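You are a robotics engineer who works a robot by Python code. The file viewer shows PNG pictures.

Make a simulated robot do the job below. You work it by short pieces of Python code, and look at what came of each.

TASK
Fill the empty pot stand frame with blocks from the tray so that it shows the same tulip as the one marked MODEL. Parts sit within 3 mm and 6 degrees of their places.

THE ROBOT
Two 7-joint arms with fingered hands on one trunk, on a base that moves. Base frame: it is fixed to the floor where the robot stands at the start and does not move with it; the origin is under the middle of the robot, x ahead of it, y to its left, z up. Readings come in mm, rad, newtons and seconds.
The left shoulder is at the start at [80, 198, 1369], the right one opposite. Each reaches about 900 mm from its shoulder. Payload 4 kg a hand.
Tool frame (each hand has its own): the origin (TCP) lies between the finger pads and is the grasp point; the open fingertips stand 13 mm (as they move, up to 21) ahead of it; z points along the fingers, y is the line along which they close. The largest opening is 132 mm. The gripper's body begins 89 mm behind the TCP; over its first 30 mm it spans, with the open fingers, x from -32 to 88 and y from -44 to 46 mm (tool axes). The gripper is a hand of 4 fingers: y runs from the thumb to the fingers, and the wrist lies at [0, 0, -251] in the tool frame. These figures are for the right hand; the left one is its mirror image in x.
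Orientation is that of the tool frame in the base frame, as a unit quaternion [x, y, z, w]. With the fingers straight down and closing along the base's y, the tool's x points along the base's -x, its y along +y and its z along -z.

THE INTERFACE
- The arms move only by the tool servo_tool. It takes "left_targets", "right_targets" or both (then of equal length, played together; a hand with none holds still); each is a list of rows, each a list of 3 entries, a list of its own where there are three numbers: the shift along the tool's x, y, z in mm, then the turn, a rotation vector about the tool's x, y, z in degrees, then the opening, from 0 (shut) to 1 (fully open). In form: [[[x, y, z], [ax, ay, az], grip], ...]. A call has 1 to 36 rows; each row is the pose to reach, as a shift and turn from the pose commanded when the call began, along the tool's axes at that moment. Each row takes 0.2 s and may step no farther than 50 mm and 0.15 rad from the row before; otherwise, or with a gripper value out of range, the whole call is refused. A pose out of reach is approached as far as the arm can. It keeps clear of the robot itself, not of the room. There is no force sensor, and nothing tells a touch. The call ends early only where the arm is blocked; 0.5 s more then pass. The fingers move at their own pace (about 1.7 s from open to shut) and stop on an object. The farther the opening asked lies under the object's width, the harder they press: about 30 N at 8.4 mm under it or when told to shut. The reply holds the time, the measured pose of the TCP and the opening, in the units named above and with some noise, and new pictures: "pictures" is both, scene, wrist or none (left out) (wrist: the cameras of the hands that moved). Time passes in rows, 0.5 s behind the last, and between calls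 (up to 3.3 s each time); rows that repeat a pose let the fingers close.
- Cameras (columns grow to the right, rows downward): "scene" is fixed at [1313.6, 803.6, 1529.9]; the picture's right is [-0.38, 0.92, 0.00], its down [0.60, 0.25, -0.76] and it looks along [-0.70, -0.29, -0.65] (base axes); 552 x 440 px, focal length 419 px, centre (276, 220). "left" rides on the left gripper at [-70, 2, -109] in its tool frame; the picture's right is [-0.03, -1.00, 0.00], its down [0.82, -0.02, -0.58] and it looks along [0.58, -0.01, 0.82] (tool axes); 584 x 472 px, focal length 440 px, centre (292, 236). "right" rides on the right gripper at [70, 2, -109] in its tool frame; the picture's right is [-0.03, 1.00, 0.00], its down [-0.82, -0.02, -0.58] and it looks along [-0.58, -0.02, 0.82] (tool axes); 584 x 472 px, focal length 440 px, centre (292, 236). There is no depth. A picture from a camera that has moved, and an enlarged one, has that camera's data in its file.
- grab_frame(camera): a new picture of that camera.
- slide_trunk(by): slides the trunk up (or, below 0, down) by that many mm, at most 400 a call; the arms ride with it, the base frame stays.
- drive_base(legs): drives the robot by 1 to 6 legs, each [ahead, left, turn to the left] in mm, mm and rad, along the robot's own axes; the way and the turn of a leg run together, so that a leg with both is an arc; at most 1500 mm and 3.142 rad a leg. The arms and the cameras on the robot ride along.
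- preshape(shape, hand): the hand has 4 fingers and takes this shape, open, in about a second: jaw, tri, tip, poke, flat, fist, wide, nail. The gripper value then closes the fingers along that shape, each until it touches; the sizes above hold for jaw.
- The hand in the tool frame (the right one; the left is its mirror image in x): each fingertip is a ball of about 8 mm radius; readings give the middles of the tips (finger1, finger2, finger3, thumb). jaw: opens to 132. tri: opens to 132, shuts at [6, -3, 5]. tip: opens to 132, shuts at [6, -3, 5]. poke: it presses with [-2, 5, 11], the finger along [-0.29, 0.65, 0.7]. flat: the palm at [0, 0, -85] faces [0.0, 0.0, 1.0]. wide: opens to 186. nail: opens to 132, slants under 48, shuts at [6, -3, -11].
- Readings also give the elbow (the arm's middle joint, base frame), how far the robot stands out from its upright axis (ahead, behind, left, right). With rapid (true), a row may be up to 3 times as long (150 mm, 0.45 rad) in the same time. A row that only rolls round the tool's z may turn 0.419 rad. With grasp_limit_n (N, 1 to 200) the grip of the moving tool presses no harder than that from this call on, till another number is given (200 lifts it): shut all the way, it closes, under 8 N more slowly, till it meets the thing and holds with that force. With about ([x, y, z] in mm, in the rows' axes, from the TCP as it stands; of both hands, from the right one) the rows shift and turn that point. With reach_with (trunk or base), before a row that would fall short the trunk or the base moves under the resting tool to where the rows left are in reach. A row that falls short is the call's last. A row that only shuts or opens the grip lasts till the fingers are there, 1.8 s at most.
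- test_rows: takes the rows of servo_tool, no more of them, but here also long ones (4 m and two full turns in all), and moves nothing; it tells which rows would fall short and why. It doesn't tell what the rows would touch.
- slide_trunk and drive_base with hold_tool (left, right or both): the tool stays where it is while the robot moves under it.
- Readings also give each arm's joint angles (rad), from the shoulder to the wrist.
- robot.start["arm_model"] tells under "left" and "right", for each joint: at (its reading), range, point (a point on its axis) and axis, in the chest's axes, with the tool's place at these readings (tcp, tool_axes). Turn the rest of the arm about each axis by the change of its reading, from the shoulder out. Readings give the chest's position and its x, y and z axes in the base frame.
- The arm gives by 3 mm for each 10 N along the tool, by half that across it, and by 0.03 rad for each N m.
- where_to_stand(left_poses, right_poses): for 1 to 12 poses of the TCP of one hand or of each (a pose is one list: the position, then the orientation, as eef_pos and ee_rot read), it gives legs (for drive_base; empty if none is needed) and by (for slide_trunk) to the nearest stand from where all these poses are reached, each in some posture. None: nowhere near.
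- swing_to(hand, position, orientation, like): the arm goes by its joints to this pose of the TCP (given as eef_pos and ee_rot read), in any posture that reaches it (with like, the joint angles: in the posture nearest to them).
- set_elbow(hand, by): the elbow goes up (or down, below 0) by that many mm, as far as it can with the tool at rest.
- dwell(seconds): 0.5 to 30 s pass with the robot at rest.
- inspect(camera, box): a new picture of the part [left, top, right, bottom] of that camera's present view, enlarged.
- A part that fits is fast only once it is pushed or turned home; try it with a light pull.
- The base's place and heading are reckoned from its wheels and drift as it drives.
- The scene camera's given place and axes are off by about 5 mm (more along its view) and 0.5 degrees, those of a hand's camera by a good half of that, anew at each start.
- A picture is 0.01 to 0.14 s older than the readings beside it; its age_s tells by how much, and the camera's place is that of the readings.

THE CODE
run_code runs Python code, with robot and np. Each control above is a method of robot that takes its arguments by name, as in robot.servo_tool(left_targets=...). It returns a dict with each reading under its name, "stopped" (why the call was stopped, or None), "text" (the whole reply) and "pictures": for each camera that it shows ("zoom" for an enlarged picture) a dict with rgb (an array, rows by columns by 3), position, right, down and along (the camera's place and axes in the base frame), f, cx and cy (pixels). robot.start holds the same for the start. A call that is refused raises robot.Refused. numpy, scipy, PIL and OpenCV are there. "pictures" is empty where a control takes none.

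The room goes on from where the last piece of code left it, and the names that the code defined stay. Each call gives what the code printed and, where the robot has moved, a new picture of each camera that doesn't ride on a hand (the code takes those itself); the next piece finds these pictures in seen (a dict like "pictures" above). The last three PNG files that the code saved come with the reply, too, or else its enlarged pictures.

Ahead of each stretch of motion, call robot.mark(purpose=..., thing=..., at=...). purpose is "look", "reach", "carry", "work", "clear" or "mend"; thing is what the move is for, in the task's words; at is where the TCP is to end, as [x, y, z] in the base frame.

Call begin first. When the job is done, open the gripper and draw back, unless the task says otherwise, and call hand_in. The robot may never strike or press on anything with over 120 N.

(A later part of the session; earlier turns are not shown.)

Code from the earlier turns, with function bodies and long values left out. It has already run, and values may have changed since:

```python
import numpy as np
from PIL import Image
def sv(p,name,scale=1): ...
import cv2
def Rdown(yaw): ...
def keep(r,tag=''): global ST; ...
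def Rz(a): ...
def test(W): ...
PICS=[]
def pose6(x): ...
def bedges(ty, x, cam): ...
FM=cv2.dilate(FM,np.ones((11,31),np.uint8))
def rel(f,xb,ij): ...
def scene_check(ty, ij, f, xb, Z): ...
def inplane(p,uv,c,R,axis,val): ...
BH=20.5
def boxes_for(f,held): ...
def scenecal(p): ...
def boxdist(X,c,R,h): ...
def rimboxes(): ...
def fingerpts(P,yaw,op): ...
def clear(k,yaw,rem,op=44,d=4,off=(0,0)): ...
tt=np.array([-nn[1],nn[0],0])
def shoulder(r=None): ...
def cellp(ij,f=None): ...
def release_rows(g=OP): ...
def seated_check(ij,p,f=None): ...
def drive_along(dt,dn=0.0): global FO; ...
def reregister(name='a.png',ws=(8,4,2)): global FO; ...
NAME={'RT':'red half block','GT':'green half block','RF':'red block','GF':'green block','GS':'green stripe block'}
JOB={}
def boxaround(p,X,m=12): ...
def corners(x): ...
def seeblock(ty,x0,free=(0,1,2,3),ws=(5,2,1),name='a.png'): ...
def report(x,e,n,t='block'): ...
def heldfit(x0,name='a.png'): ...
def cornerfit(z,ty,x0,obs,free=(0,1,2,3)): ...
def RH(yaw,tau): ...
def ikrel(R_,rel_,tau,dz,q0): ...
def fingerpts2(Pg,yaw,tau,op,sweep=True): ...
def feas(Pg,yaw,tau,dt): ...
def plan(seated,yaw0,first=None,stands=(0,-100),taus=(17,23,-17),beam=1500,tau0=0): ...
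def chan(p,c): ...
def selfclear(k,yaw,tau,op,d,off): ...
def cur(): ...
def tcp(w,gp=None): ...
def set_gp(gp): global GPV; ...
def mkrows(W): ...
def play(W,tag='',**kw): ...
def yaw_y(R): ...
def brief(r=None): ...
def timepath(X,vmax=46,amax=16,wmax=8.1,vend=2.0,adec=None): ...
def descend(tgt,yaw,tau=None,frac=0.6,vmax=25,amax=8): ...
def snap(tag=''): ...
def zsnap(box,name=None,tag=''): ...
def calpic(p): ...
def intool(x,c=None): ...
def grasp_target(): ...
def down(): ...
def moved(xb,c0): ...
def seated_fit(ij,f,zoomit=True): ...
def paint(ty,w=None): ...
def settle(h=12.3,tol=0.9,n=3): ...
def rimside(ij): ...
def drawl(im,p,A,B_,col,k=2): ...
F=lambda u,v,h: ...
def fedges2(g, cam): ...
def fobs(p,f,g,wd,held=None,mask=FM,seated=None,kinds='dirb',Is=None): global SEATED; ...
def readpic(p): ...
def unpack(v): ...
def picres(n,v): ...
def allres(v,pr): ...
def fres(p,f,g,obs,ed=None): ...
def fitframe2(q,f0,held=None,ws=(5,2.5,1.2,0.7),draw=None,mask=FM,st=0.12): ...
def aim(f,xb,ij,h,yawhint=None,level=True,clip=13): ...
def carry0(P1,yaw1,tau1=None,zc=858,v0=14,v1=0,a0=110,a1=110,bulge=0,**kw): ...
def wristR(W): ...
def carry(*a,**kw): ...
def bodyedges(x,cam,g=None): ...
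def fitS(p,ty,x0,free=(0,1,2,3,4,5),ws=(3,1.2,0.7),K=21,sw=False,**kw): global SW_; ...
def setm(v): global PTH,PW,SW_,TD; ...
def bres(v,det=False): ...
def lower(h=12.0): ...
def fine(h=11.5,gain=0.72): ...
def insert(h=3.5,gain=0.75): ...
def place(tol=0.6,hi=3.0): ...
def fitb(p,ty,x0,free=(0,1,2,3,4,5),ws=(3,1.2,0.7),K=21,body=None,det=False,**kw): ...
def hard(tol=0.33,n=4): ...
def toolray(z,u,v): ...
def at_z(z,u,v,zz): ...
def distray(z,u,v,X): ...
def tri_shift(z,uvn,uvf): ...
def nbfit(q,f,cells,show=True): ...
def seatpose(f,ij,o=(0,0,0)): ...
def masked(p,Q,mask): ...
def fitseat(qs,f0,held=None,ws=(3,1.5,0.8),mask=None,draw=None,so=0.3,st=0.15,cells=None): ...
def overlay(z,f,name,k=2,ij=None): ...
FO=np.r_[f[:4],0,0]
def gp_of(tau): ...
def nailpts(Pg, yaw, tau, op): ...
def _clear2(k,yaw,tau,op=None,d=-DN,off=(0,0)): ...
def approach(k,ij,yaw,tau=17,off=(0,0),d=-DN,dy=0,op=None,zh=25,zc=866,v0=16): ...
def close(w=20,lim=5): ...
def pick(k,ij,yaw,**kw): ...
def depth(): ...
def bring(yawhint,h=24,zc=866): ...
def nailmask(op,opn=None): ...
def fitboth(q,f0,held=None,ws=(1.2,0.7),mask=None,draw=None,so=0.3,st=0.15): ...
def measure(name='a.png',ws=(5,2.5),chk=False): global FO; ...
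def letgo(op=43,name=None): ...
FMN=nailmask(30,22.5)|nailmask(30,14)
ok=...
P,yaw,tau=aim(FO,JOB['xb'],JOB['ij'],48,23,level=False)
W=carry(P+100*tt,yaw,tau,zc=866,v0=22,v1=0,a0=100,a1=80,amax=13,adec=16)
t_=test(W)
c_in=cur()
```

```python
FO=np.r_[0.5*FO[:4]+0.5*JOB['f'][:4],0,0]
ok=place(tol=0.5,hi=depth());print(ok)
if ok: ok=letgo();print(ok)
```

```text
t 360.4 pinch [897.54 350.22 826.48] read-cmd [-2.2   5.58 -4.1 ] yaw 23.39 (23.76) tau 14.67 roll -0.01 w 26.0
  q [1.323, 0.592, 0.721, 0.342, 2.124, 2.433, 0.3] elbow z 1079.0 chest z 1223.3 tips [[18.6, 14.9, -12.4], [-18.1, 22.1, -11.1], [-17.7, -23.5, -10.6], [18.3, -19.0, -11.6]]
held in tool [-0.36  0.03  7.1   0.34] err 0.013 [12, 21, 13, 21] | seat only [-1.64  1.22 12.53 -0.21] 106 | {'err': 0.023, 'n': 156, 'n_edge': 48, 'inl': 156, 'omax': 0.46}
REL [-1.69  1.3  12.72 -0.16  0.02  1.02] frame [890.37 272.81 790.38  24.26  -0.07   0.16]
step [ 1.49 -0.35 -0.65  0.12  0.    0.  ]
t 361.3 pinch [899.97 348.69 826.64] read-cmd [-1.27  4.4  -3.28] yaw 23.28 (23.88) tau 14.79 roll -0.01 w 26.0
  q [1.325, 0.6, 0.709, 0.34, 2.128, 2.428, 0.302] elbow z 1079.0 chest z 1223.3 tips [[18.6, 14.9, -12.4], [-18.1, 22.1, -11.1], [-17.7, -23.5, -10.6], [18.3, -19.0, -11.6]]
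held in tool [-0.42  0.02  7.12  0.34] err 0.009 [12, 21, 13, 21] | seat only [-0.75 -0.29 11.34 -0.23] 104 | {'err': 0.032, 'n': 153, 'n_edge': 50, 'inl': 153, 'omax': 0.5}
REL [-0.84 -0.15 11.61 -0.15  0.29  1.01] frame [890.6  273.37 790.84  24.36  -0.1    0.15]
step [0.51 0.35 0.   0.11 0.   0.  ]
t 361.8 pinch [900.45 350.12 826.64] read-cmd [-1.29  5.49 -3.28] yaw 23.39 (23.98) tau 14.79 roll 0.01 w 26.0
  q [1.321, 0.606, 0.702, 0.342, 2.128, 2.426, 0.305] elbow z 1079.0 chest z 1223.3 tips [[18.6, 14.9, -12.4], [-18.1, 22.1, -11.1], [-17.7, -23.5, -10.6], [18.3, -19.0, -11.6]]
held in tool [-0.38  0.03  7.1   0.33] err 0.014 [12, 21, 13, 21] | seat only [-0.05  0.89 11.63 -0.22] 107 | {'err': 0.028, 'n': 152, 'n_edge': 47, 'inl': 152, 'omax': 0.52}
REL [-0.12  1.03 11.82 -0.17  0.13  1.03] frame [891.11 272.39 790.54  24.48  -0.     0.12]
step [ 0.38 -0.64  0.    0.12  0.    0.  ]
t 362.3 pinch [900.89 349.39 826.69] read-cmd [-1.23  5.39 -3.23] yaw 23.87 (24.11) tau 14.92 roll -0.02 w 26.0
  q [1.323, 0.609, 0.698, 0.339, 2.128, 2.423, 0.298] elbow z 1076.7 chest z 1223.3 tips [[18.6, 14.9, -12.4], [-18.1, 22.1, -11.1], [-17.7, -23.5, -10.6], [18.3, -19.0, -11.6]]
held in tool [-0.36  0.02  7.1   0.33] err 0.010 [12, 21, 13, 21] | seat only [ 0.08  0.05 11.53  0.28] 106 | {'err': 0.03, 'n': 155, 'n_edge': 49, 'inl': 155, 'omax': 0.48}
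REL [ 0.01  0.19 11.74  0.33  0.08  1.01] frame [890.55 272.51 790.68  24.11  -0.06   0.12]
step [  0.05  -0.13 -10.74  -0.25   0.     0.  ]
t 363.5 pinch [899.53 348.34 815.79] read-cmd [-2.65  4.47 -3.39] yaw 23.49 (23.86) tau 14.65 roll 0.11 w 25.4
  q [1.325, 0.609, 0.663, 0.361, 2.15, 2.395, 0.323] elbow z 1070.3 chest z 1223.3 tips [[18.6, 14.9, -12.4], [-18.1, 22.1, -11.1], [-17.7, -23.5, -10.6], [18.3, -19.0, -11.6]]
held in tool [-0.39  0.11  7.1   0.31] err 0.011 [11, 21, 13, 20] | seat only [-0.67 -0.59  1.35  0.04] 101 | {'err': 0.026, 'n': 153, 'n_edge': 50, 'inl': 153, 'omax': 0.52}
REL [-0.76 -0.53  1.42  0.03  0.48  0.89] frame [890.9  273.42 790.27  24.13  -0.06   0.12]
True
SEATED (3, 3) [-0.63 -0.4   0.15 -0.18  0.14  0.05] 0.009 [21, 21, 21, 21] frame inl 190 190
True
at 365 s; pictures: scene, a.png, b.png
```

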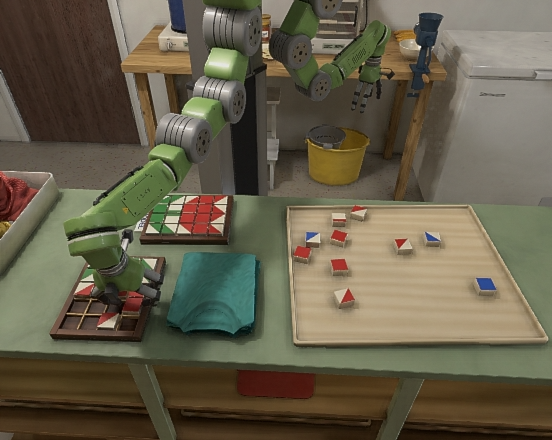

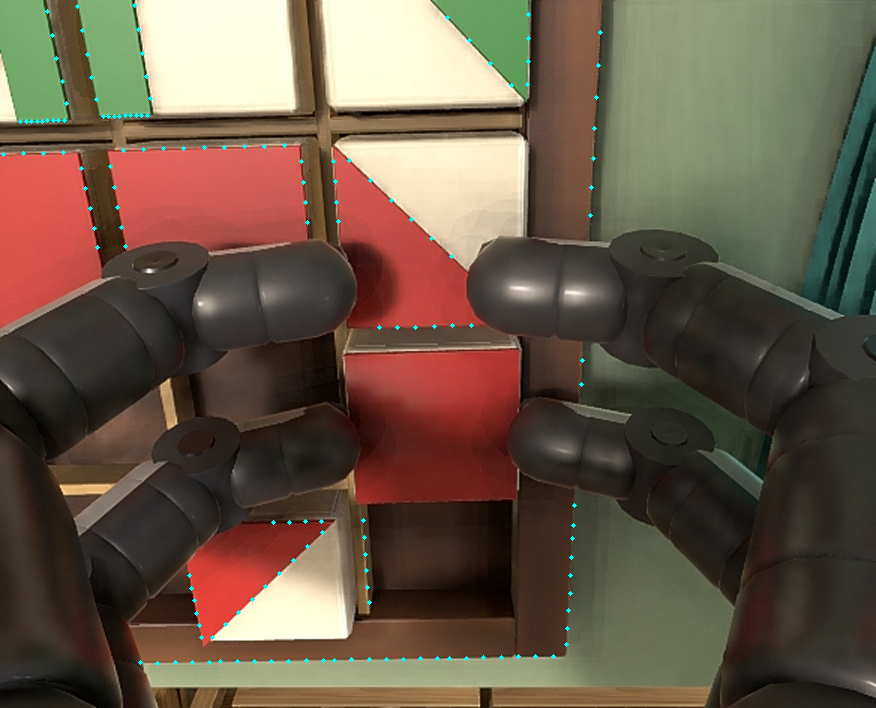

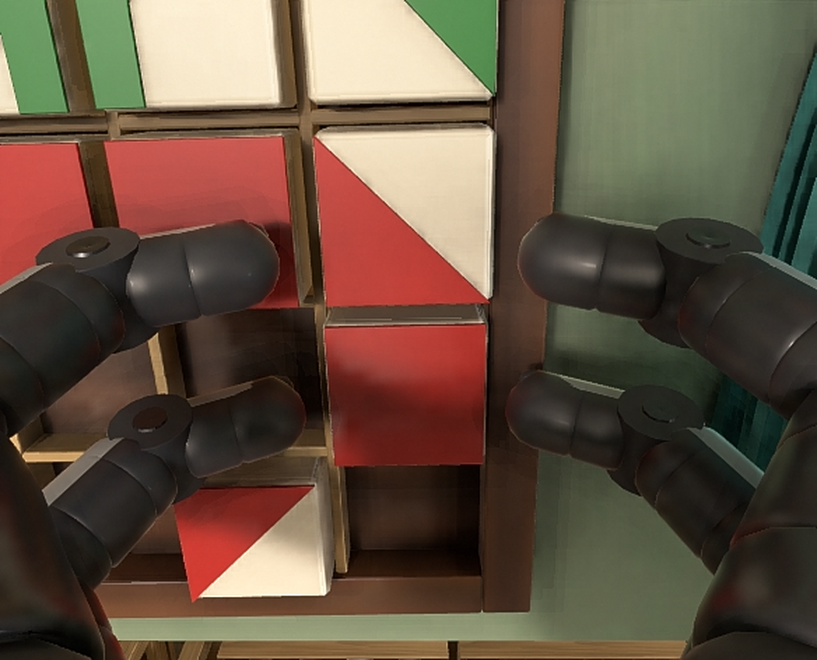

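```python
BT=np.array([-3,-5.3,-0.5])
pick(12,(3,2),8);bring(23)
```

```text
bulge 15 min wrist radius 406
clear ({}, 2.7) rows 15 every row is in reach
t 368.7 pinch [594.08 612.61 829.39] read-cmd [ 0.54  5.47 -2.11] yaw 7.31 (7.77) tau 17.17 roll -0.06 w 39.8
  q [0.581, -0.353, 1.431, 0.742, 2.119, 2.794, 1.114] elbow z 1024.6 chest z 1228.7 tips [[17.9, 29.1, -11.4], [-18.2, 30.4, -11.5], [-17.4, -28.8, -10.6], [17.4, -28.5, -11.0]]
block [ 595.44  605.83  808.54 -171.46    0.      0.  ] err 0.014 [21, 21, 21, 20] in tool [-1.7  -1.55 22.96  0.77]
bias [-1.1  -6.6   1.54]
t 369.9 pinch [593.61 613.52 810.52] read-cmd [-1.83  7.69 -3.72] yaw 8.41 (8.54) tau 17.10 roll -0.36 w 39.8
  q [0.581, -0.342, 1.393, 0.719, 2.224, 2.665, 1.199] elbow z 1022.0 chest z 1232.2 tips [[17.9, 29.1, -11.4], [-18.2, 30.4, -11.5], [-17.4, -28.8, -10.6], [17.4, -28.5, -11.0]]
block [ 596.18  605.    808.97 -171.75    0.      0.  ] err 0.011 [21, 21, 21, 20] in tool [-0.6  -0.93  5.26 -0.29]
left to go [ 0.74 -0.83  0.44] -0.28677991458297925
t 375.1 pinch [593.21 611.98 811.86] read-cmd [-2.23  6.15 -2.38] yaw 8.29 (8.54) tau 16.99 roll -0.39 w 24.8
  q [0.581, -0.342, 1.395, 0.721, 2.222, 2.667, 1.197] elbow z 1022.0 chest z 1232.2 tips [[17.2, 12.7, -13.4], [-18.1, 22.1, -10.6], [-17.9, -23.3, -11.1], [17.6, -19.0, -12.1]]
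held [ 595.95  605.59  807.91 -171.65   -0.01    0.18] err 0.015 [13, 21, 13, 21] in tool [-0.47 -0.31  6.33 -0.19]
bulge 0 min wrist radius 408
rows 16 yaw 24.4 every row is in reach
t 379.4 pinch [917.62 313.75 839.44] read-cmd [-0.9   5.97 -1.82] yaw 23.72 (24.37) tau 17.32 roll -0.24 w 23.9
  q [1.379, 0.789, 0.55, 0.269, 2.107, 2.407, 0.25] elbow z 1098.3 chest z 1221.0 tips [[17.2, 12.7, -13.4], [-18.1, 22.1, -10.6], [-17.9, -23.3, -11.1], [17.6, -19.0, -12.1]]
held in tool [-0.67 -0.36  7.65  0.22] err 0.018 [13, 13, 13, 21] | seat only [-0.66  0.65 22.64  0.31] 133 | {'err': 0.025, 'n': 186, 'n_edge': 54, 'inl': 186, 'omax': 0.5}
REL [-0.63  0.68 22.87  0.28  3.35 -0.31] frame [890.68 272.23 790.37  24.32  -0.06   0.14]
at 379 s; pictures: scene, b.png, a.png
```

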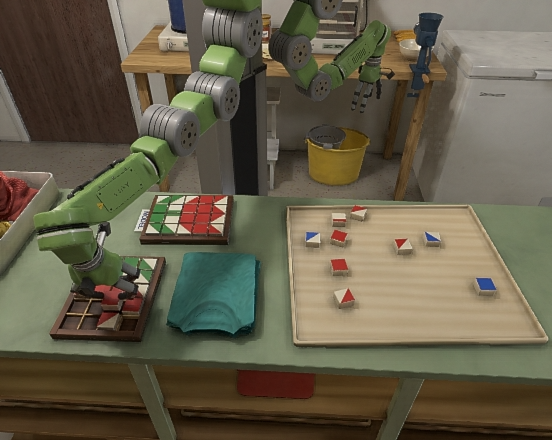

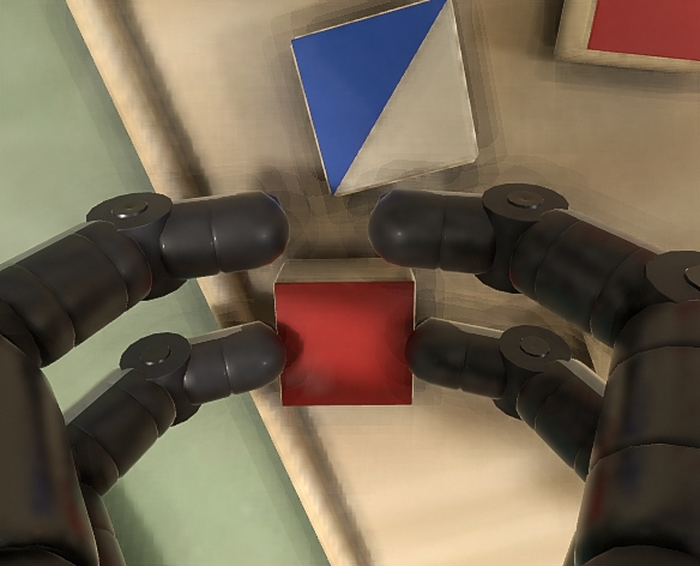

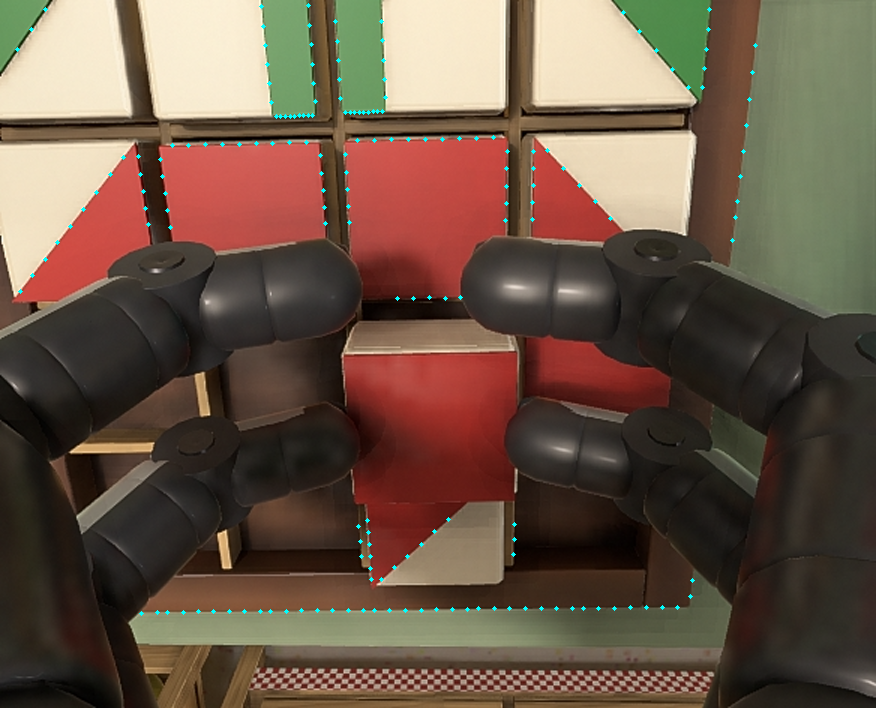

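```python
ok=place(tol=0.5,hi=depth());print(ok)
if ok: ok=letgo();print(ok)
```

```text
t 380.4 pinch [915.23 313.34 826.25] read-cmd [-2.66  6.27 -3.65] yaw 23.84 (24.09) tau 14.19 roll 0.06 w 23.9
  q [1.388, 0.686, 0.604, 0.351, 2.15, 2.375, 0.265] elbow z 1082.3 chest z 1221.0 tips [[17.2, 12.7, -13.4], [-18.1, 22.1, -10.6], [-17.9, -23.3, -11.1], [17.6, -19.0, -12.1]]
held in tool [-1.15 -0.32  7.63  0.22] err 0.024 [12, 19, 13, 21] | seat only [ 0.27  0.74 10.75  0.28] 126 | {'err': 0.022, 'n': 186, 'n_edge': 58, 'inl': 185, 'omax': 0.49}
REL [ 0.29  0.8  10.83  0.27  0.51  0.03] frame [890.54 271.73 791.01  24.05  -0.03   0.09]
step [ 0.04 -0.61  0.   -0.19  0.    0.  ]
t 380.9 pinch [916.8  312.28 827.68] read-cmd [-1.14  5.82 -2.22] yaw 23.96 (23.90) tau 14.10 roll -0.06 w 23.9
  q [1.389, 0.691, 0.599, 0.351, 2.152, 2.374, 0.265] elbow z 1078.4 chest z 1221.0 tips [[17.2, 12.7, -13.4], [-18.1, 22.1, -10.6], [-17.9, -23.3, -11.1], [17.6, -19.0, -12.1]]
held in tool [-1.15 -0.31  7.59  0.22] err 0.022 [12, 19, 13, 21] | seat only [ 0.51  0.01 11.41  0.27] 126 | {'err': 0.024, 'n': 189, 'n_edge': 60, 'inl': 189, 'omax': 0.51}
REL [ 0.52  0.06 11.48  0.24  0.38  0.09] frame [890.04 271.84 790.32  23.88   0.05   0.04]
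step [-0.34 -0.2  -7.83 -0.18  0.    0.  ]
t 382.1 pinch [916.32 311.36 821.5 ] read-cmd [-1.27  5.09 -0.57] yaw 23.35 (23.72) tau 13.49 roll -0.03 w 24.0
  q [1.393, 0.679, 0.585, 0.374, 2.169, 2.354, 0.286] elbow z 1073.2 chest z 1222.5 tips [[17.2, 12.7, -13.4], [-18.1, 22.1, -10.6], [-17.9, -23.3, -11.1], [17.6, -19.0, -12.1]]
held in tool [-0.49 -0.15  7.15  0.43] err 0.013 [12, 21, 14, 21] | seat only [ 0.73 -0.52  6.14 -0.04] 125 | {'err': 0.024, 'n': 190, 'n_edge': 64, 'inl': 188, 'omax': 0.48}
REL [ 0.75 -0.45  6.21 -0.03 -7.91 -0.03] frame [891.46 272.93 788.5   24.18  -0.07   0.12]
False
at 382 s; pictures: scene, a.png
```

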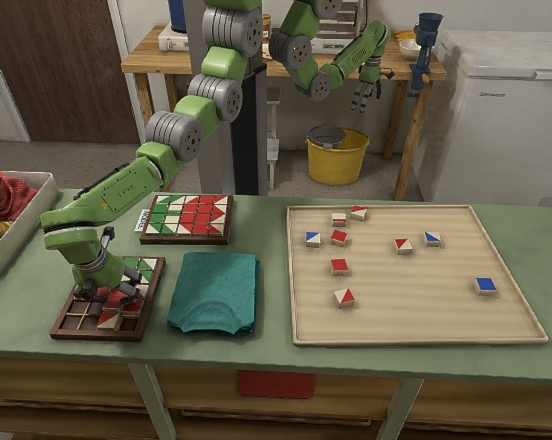

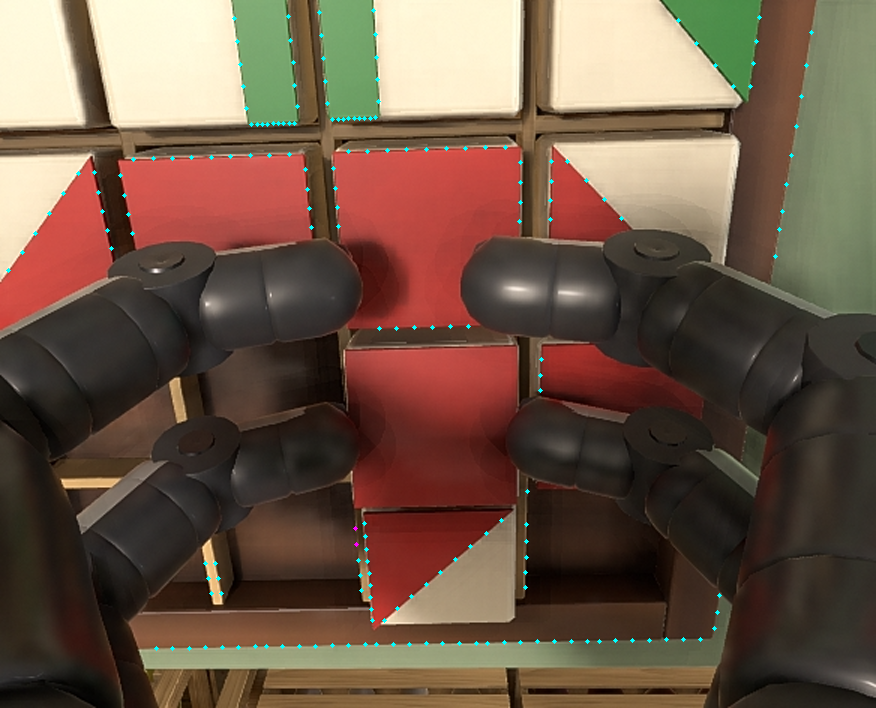

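```python
def blockmove(du,dv,h,pitch_frac,dyaw_frac=1.0):
    # hand state that takes the held block's bottom middle to (du,dv,h), with a part of its pitch taken out
    f,xb,ij=JOB['f'],JOB['xb'],JOB['ij'];e=rel(f,xb,ij);c=cur();Rb=pose6(xb);bot=xb[:3]-Rb[:,2]*BH
    yaw=c[3]-dyaw_frac*e[3];tau=c[5]+pitch_frac*np.degrees((Rb[:,2]-pose6(f)[:,2])@Rdown(c[3])[:,0])
    D=RH(yaw,tau)@RH(c[3],c[5]).T
    return np.r_[bot+Rz(f[3])@np.array([du-e[0],dv-e[1],h-e[2]])+D@(c[:3]-bot),yaw,c[4],tau]
robot.mark(purpose='mend',thing=NAME[JOB['ty']],at=tcp(cur()).tolist())
c0=cur();b=blockmove(-0.2,-0.15,8.4,0.0);m=c0+0.3*(b-c0);m[2]=c0[2]+0.7*(b[2]-c0[2]);print(b-c0)
r=play([m,b],'ease');brief();measure()
```

```text
[-0.99 -0.12  2.19  0.03  0.    0.  ]
t 382.8 pinch [915.24 311.07 823.06] read-cmd [-1.37  4.92 -1.2 ] yaw 23.37 (23.75) tau 13.61 roll -0.00 w 23.9
  q [1.395, 0.663, 0.609, 0.372, 2.159, 2.37, 0.272] elbow z 1075.9 chest z 1221.5 tips [[17.2, 12.7, -13.4], [-18.1, 22.1, -10.6], [-17.9, -23.3, -11.1], [17.6, -19.0, -12.1]]
held in tool [-0.55 -0.11  7.41  0.42] err 0.012 [12, 21, 14, 21] | seat only [-0.2  -0.52  7.42  0.02] 125 | {'err': 0.028, 'n': 183, 'n_edge': 59, 'inl': 183, 'omax': 0.46}
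REL [-0.19 -0.47  7.48  0.02 -8.13  0.13] frame [891.46 273.25 789.16  24.16  -0.11   0.06]
at 383 s; pictures: scene, a.png
```

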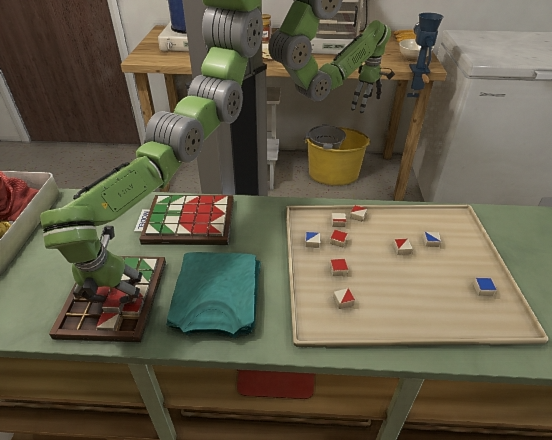

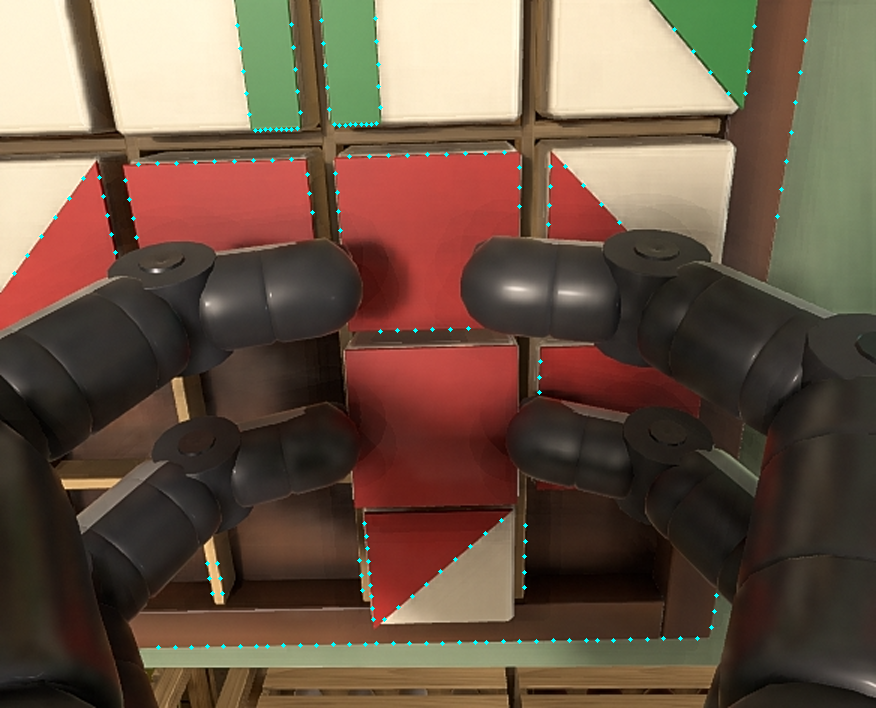

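```python
W=[blockmove(-0.25,-0.3,6.6,0.05),blockmove(-0.35,-0.25,5.5,0.3),blockmove(-0.45,-0.2,4.6,0.7),blockmove(-0.5,-0.2,4.2,1.0)]
print(test(W).split('\n')[0])
r=play(W,'insert');brief();measure()
```

```text
every row is in reach
t 384.2 pinch [918.39 315.08 818.48] read-cmd [-1.45  7.22 -2.71] yaw 23.43 (23.73) tau 21.94 roll -0.16 w 24.0
  q [1.367, 1.058, 0.171, 0.237, 2.161, 2.3, 0.356] elbow z 1116.9 chest z 1221.6 tips [[17.2, 12.7, -13.4], [-18.1, 22.1, -10.6], [-17.9, -23.3, -11.1], [17.6, -19.0, -12.1]]
held in tool [ 0.47 -0.4   7.52  0.46] err 0.010 [11, 21, 14, 21] | seat only [-0.36  0.49  3.47  0.  ] 136 | {'err': 0.03, 'n': 195, 'n_edge': 59, 'inl': 194, 'omax': 0.48}
REL [-0.38  0.56  3.31 -0.01  1.08  0.22] frame [891.49 272.11 789.87  24.19   0.04   0.08]
at 384 s; pictures: scene, a.png
```

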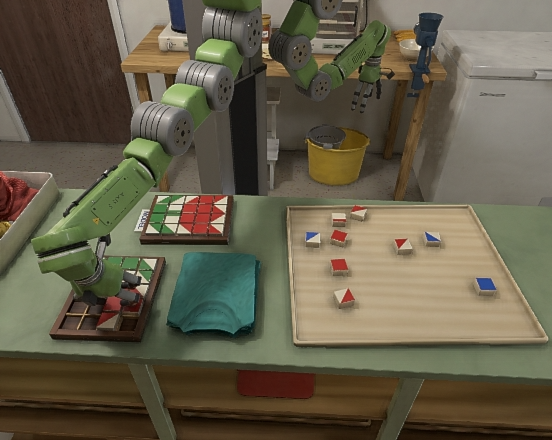

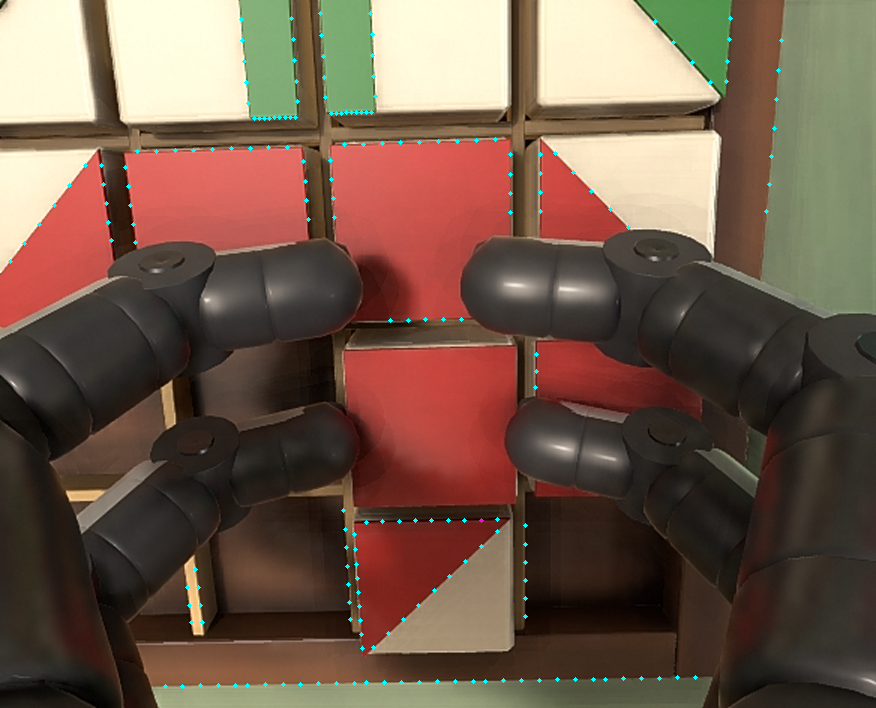

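```python
ok=letgo();print(ok);assert ok
sv(PICS[-2],'c.png',1.2)
BT=np.array([-2,-6,1.0])
pick(7,(3,1),91,d=-5.1);bring(113)
```

```text
SEATED (3, 2) [-0.55 -0.4   0.17  0.13  0.28  0.06] 0.01 [21, 21, 21, 21] frame inl 255 255
True
bulge 45 min wrist radius 424
clear ({}, 63.4) rows 18 every row is in reach
t 389.9 pinch [499.83 673.34 830.  ] read-cmd [-0.92  5.97 -3.  ] yaw 91.11 (91.44) tau 17.16 roll 0.25 w 43.0
  q [0.154, -0.281, 1.518, 0.534, 1.772, 2.829, -0.065] elbow z 1040.9 chest z 1222.6 tips [[18.4, 29.3, -10.7], [-17.6, 29.6, -11.0], [-18.3, -29.9, -11.3], [18.6, -29.0, -9.7]]
block [501.09 667.01 808.97 181.96   0.     0.  ] err 0.005 [21, 21, 21, 21] in tool [ 0.37 -0.33 24.03  0.52]
bias [-1.66 -6.36  1.97]
t 391.2 pinch [501.79 673.42 811.66] read-cmd [ 0.7   6.41 -2.41] yaw 91.51 (91.96) tau 16.99 roll 0.31 w 43.0
  q [0.155, -0.272, 1.452, 0.555, 1.88, 2.709, 0.038] elbow z 1035.4 chest z 1225.7 tips [[18.4, 29.3, -10.7], [-17.6, 29.6, -11.0], [-18.3, -29.9, -11.3], [18.6, -29.0, -9.7]]
block [499.99 666.43 808.21 181.99   0.     0.  ] err 0.010 [21, 21, 21, 21] in tool [0.54 1.11 5.87 0.03]
left to go [-1.09 -0.58 -0.77] 0.028350294134497744
t 396.3 pinch [502.29 673.42 811.96] read-cmd [ 1.2   6.41 -2.11] yaw 91.51 (91.96) tau 16.99 roll 0.31 w 25.7
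  q [0.154, -0.274, 1.452, 0.559, 1.881, 2.705, 0.042] elbow z 1032.1 chest z 1225.7 tips [[18.3, 13.8, -13.1], [-18.2, 22.5, -11.0], [-18.5, -23.2, -11.1], [18.5, -18.9, -11.8]]
held [500.98 666.91 808.24 181.98  -0.03  -0.05] err 0.007 [21, 13, 21, 13] in tool [0.1  0.11 5.83 0.02]
bulge 45 min wrist radius 417
rows 20 yaw 114.1 every row is in reach
t 401.4 pinch [933.46 275.39 838.78] read-cmd [-2.6   4.64 -1.15] yaw 113.83 (114.14) tau 16.93 roll 0.08 w 24.8
  q [1.396, 0.407, 0.932, 0.391, 2.224, 1.967, -1.075] elbow z 1060.1 chest z 1219.7 tips [[18.3, 13.8, -13.1], [-17.9, 22.0, -10.5], [-18.7, -22.0, -11.1], [18.5, -18.9, -11.8]]
held in tool [-0.1  -0.04  7.06 -0.  ] err 0.017 [21, 13, 11, 14] | seat only [ 0.81 -2.2  23.63  0.1 ] 144 | {'err': 0.031, 'n': 223, 'n_edge': 78, 'inl': 209, 'omax': 0.62}
REL [ 0.8  -2.05 23.69 -0.01 -0.03  2.99] frame [890.3  273.37 788.67  24.15   0.07  -0.06]
at 401 s; pictures: scene, c.png, b.png, a.png
```

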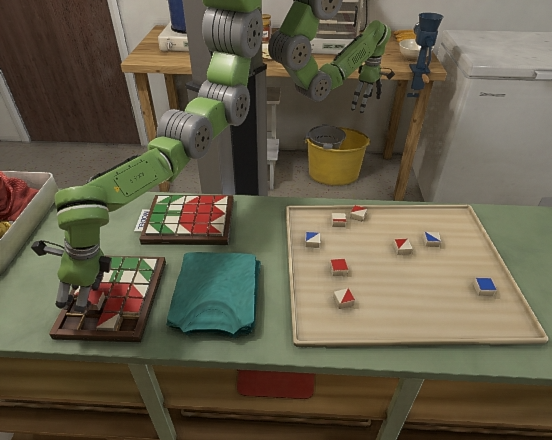

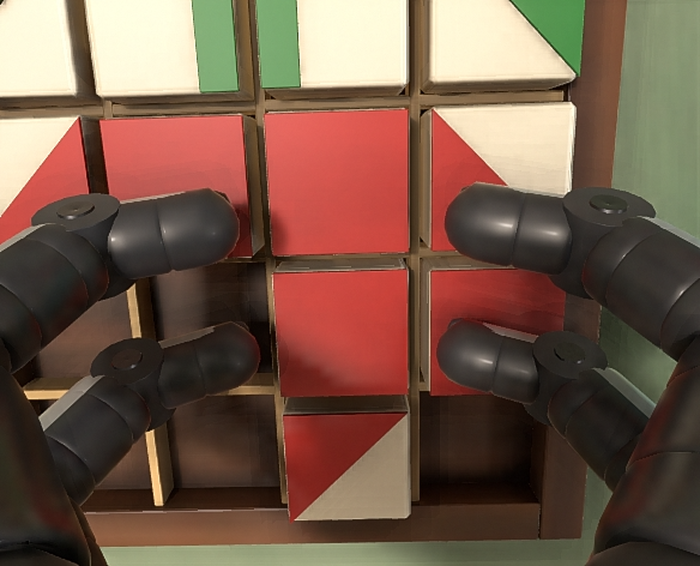

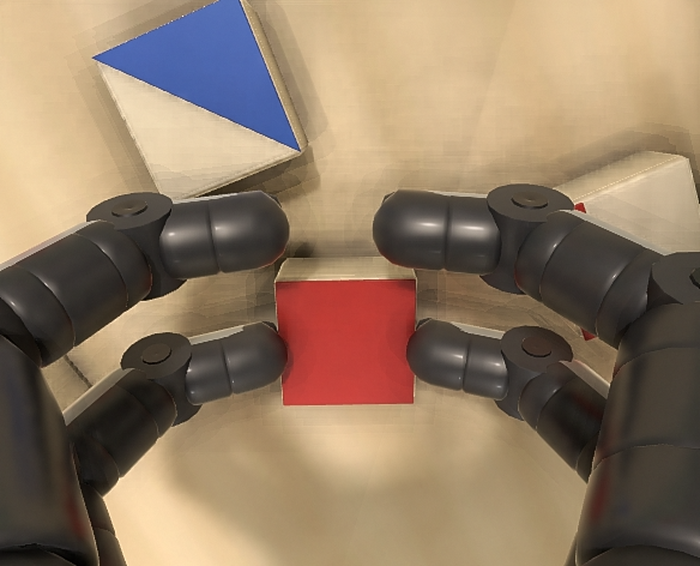

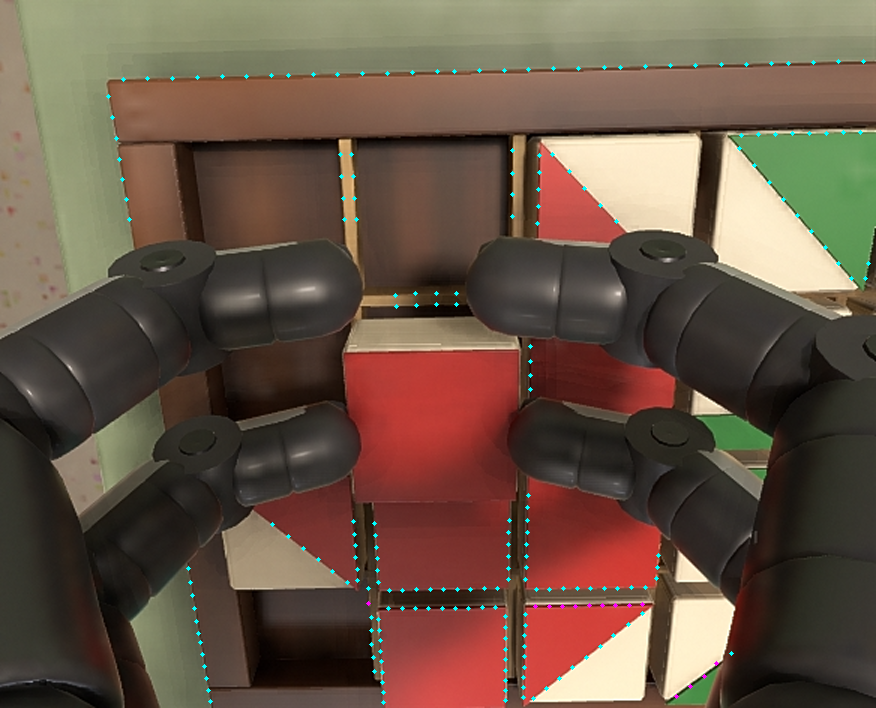

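```python
def showfit(z,ty,x,name='b.png',k=2):
    im=cv2.resize(np.asarray(z['rgb']).astype(np.uint8),None,fx=k,fy=k,interpolation=cv2.INTER_CUBIC);cam=np.array(z['position'])
    for A,B_ in bedges(ty,x,cam):
        for s_ in np.arange(0,1,0.2): drawl(im,z,A+s_*(B_-A),A+(s_+0.07)*(B_-A),(0,255,255),k)
    for A,B_,_ in bodyedges(x,cam):
        for s_ in np.arange(0.1,1,0.2): drawl(im,z,A+s_*(B_-A),A+(s_+0.07)*(B_-A),(255,255,0),k)
    Image.fromarray(im).save(name)
z=calpic(PICS[-1]);showfit(z,'RF',JOB['xb'])
```

```text
at 401 s; pictures: b.png
```

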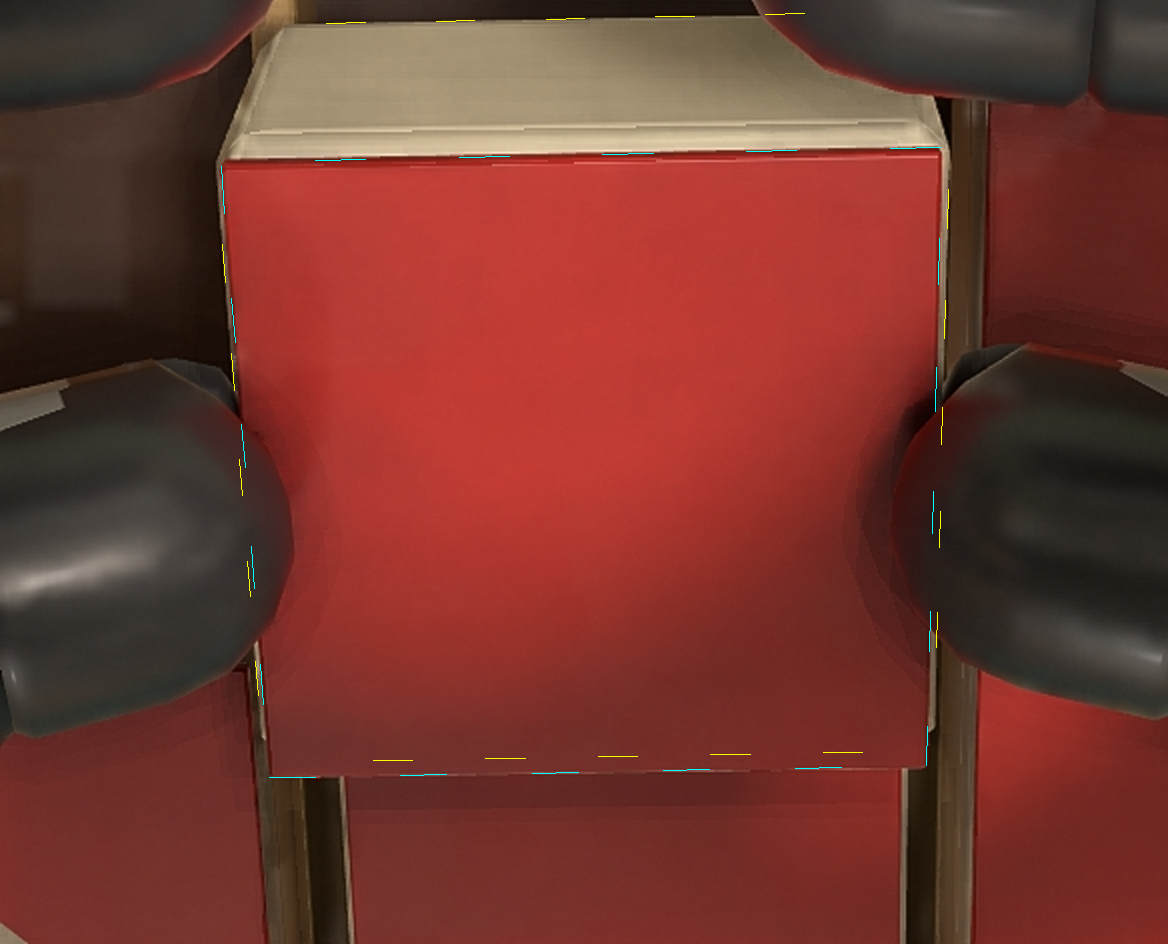

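```python
ok=place(tol=0.38,hi=depth());print(ok)
if ok: ok=letgo();print(ok)
```

```text
t 402.4 pinch [931.7  275.94 825.79] read-cmd [-3.79  5.31 -2.44] yaw 113.76 (114.15) tau 14.09 roll 0.14 w 24.8
  q [1.415, 0.426, 0.892, 0.386, 2.279, 1.955, -1.077] elbow z 1060.5 chest z 1219.7 tips [[18.3, 13.8, -13.1], [-17.9, 22.0, -10.5], [-18.7, -22.0, -11.1], [18.5, -18.9, -11.8]]
held in tool [-0.47 -0.06  7.03 -0.04] err 0.022 [21, 13, 21, 14] | seat only [-0.56  0.86 10.85  0.02] 134 | {'err': 0.023, 'n': 225, 'n_edge': 88, 'inl': 216, 'omax': 0.68}
REL [-0.62  0.91 10.86 -0.09 -0.03  0.24] frame [891.74 272.31 789.73  24.2    0.07  -0.14]
step [ 0.68 -0.41  0.    0.06  0.    0.  ]
t 403.2 pinch [933.89 275.42 825.91] read-cmd [-2.28  5.22 -2.32] yaw 113.77 (114.21) tau 14.02 roll 0.05 w 24.8
  q [1.415, 0.435, 0.885, 0.382, 2.279, 1.951, -1.075] elbow z 1060.7 chest z 1219.7 tips [[18.3, 13.8, -13.1], [-17.9, 22.0, -10.5], [-18.7, -22.0, -11.1], [18.5, -18.9, -11.8]]
held in tool [-0.46 -0.06  7.04 -0.04] err 0.023 [21, 13, 21, 14] | seat only [ 1.03  0.1  11.05  0.07] 133 | {'err': 0.026, 'n': 217, 'n_edge': 84, 'inl': 209, 'omax': 0.55}
REL [ 0.97  0.1  11.05 -0.07 -0.07  0.26] frame [890.6  271.92 789.59  24.25   0.05  -0.06]
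step [-0.61 -0.36  0.    0.05  0.    0.  ]
t 403.7 pinch [933.8  275.44 825.79] read-cmd [-1.76  5.58 -2.44] yaw 113.76 (114.27) tau 14.09 roll 0.14 w 24.8
  q [1.415, 0.435, 0.885, 0.382, 2.279, 1.951, -1.075] elbow z 1060.7 chest z 1219.7 tips [[18.3, 13.8, -13.1], [-17.9, 22.0, -10.5], [-18.7, -22.0, -11.1], [18.5, -18.9, -11.8]]
held in tool [-0.46 -0.06  7.03 -0.03] err 0.023 [21, 13, 21, 13] | seat only [ 0.79  0.09 10.97  0.07] 133 | {'err': 0.025, 'n': 218, 'n_edge': 85, 'inl': 210, 'omax': 0.58}
REL [ 0.75  0.11 10.98 -0.07 -0.04  0.23] frame [890.2  271.61 789.65  24.31   0.05  -0.09]
step [-0.46 -0.29  0.    0.05  0.    0.  ]
t 404.4 pinch [933.4  276.04 824.39] read-cmd [-1.7   6.47 -3.84] yaw 113.76 (114.32) tau 14.09 roll 0.14 w 24.8
  q [1.417, 0.428, 0.89, 0.386, 2.279, 1.955, -1.077] elbow z 1060.7 chest z 1219.7 tips [[18.3, 13.8, -13.1], [-17.9, 22.0, -10.5], [-18.7, -22.0, -11.1], [18.5, -18.9, -11.8]]
held in tool [-0.42 -0.05  7.   -0.06] err 0.018 [20, 13, 21, 14] | seat only [-0.41  0.13 10.62  0.05] 134 | {'err': 0.026, 'n': 218, 'n_edge': 84, 'inl': 210, 'omax': 0.59}
REL [-0.44  0.14 10.69 -0.1   0.02  0.05] frame [890.75 271.74 790.02  24.35   0.03  -0.02]
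step [ 0.34  0.04 -6.45  0.07  0.    0.  ]
t 405.6 pinch [933.53 275.26 819.49] read-cmd [-1.92  5.66 -2.29] yaw 114.32 (114.39) tau 14.08 roll 0.21 w 24.8
  q [1.415, 0.428, 0.876, 0.389, 2.288, 1.937, -1.075] elbow z 1059.6 chest z 1219.7 tips [[18.3, 13.8, -13.1], [-17.9, 22.0, -10.5], [-17.6, -21.8, -10.2], [18.5, -18.9, -11.8]]
held in tool [-0.5  -0.1   7.02 -0.05] err 0.016 [21, 12, 21, 12] | seat only [-0.31  0.13  5.03  0.53] 130 | {'err': 0.032, 'n': 213, 'n_edge': 82, 'inl': 206, 'omax': 0.68}
REL [-0.38  0.17  5.03  0.4   0.18  0.12] frame [891.09 272.08 789.12  23.93  -0.    -0.14]
True
SEATED (3, 1) [-0.06 -0.65  0.19 -0.03  0.05  0.06] 0.009 [21, 21, 21, 21] frame inl 272 272
True
at 407 s; pictures: scene, a.png, b.png
```

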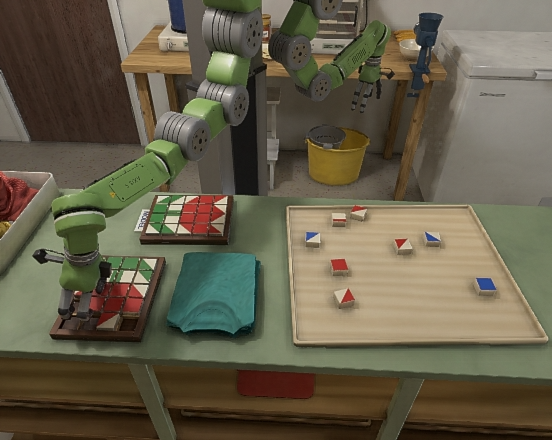

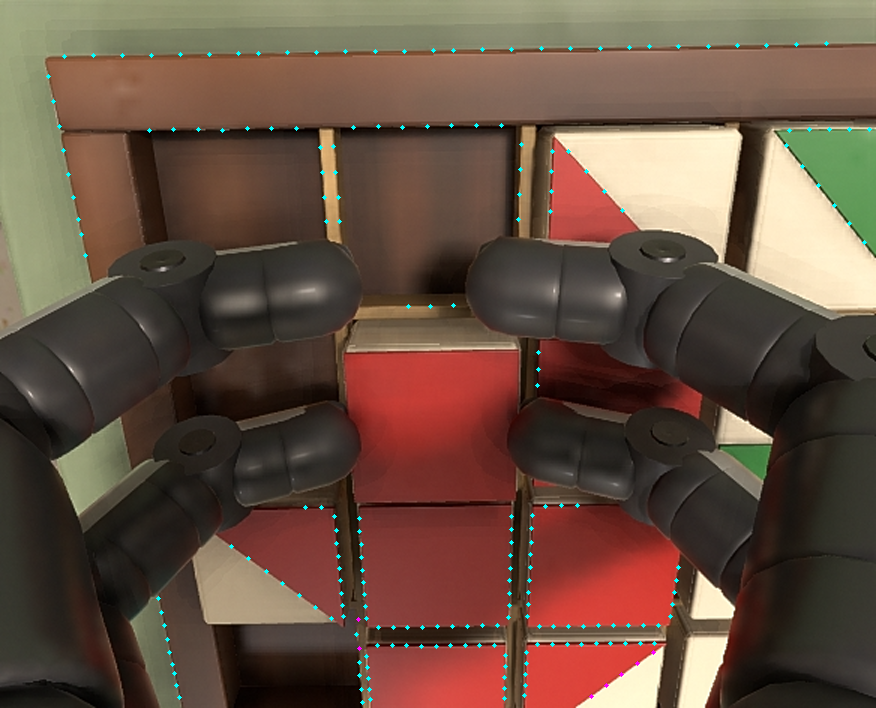

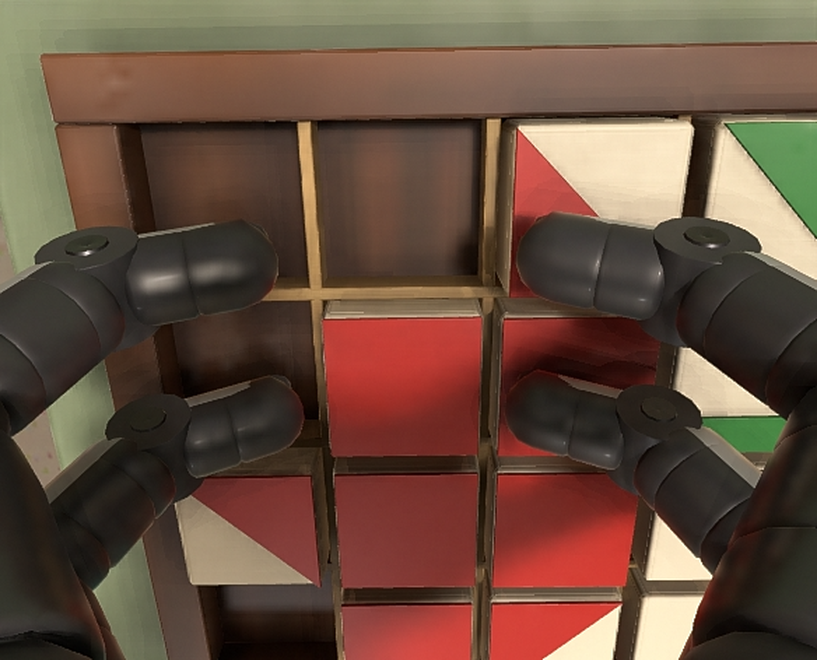

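```python
FL=np.array([891.1,272.0,789.7,24.25,0,0])
def lower(h=12.0):
    f=JOB['f'].copy();f[:3]=FL[:3]+0.15*(f[:3]-FL[:3]);f[3]=0.5*(f[3]+FL[3])
    # keep the cell's own place when the heading is blended
    P,yaw,tau=aim(f,JOB['xb'],JOB['ij'],h+0.3)
    W=descend(P,yaw,tau,frac=0.45,vmax=10,amax=4)
    r=play(W,'lower');brief();measure()
BT=np.array([-2.2,-6.5,1.2])
pick(13,(3,0),122,d=-5.2);bring(113)
```

```text
bulge 0 min wrist radius 423
clear ({}, 65.9) rows 18 every row is in reach
t 411.7 pinch [595.12 708.24 831.98] read-cmd [ 0.19  8.35 -1.22] yaw 121.51 (121.61) tau 17.20 roll 0.12 w 40.8
  q [0.272, 0.024, 1.216, 0.565, 1.831, 2.578, -0.539] elbow z 1032.4 chest z 1220.1 tips [[18.1, 28.4, -11.2], [-17.2, 29.1, -11.2], [-18.6, -30.3, -10.6], [18.1, -30.2, -9.4]]
block [ 593.83  699.05  807.54 -147.94    0.      0.  ] err 0.007 [21, 21, 21, 21] in tool [ 0.13  1.38 25.66  0.45]
bias [-3.3  -7.34  0.54]
t 412.8 pinch [592.63 706.03 811.12] read-cmd [-1.2   6.99 -1.62] yaw 121.50 (122.06) tau 17.10 roll 0.18 w 40.8
  q [0.269, 0.019, 1.143, 0.616, 1.874, 2.525, -0.487] elbow z 1017.2 chest z 1220.1 tips [[18.1, 28.4, -11.2], [-17.2, 29.1, -11.2], [-18.6, -30.3, -10.6], [18.1, -30.2, -9.4]]
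block [ 595.49  699.55  808.06 -147.49    0.      0.  ] err 0.005 [21, 21, 21, 21] in tool [ 0.46 -1.67  4.68  0.46]
left to go [1.66 0.5  0.52] 0.45703367832834374
t 414.8 pinch [593.76 705.44 811.1 ] read-cmd [-0.07  6.39 -1.63] yaw 122.03 (122.06) tau 17.15 roll 0.10 w 24.0
  q [0.269, 0.016, 1.148, 0.618, 1.874, 2.524, -0.494] elbow z 1018.3 chest z 1220.1 tips [[17.8, 12.4, -13.2], [-18.4, 21.7, -10.3], [-17.4, -23.1, -11.3], [17.4, -19.0, -11.6]]
held [ 594.24  698.9   806.92 -147.76   -0.05   -0.07] err 0.008 [21, 12, 21, 13] in tool [ 0.34 -0.27  5.82  0.18]
bulge 0 min wrist radius 418
rows 19 yaw 113.9 every row is in reach
t 420.0 pinch [948.81 238.75 838.79] read-cmd [-2.69  4.98 -0.99] yaw 113.40 (113.94) tau 16.90 roll 0.18 w 23.6
  q [1.461, 0.511, 0.808, 0.393, 2.255, 1.922, -1.103] elbow z 1069.2 chest z 1222.5 tips [[17.8, 12.4, -13.2], [-18.4, 21.7, -10.3], [-17.4, -23.1, -11.3], [17.4, -19.0, -11.6]]
held in tool [ 0.27 -0.71  6.95  0.03] err 0.017 [21, 13, 18, 12] | seat only [ 0.31 -0.31 23.78 -0.24] 157 | {'err': 0.031, 'n': 194, 'n_edge': 36, 'inl': 190, 'omax': 0.46}
REL [ 0.29 -0.5  23.89 -0.16  0.27 -0.08] frame [890.73 272.41 788.22  24.14  -0.15  -0.11]
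at 420 s; pictures: scene, b.png, a.png
```

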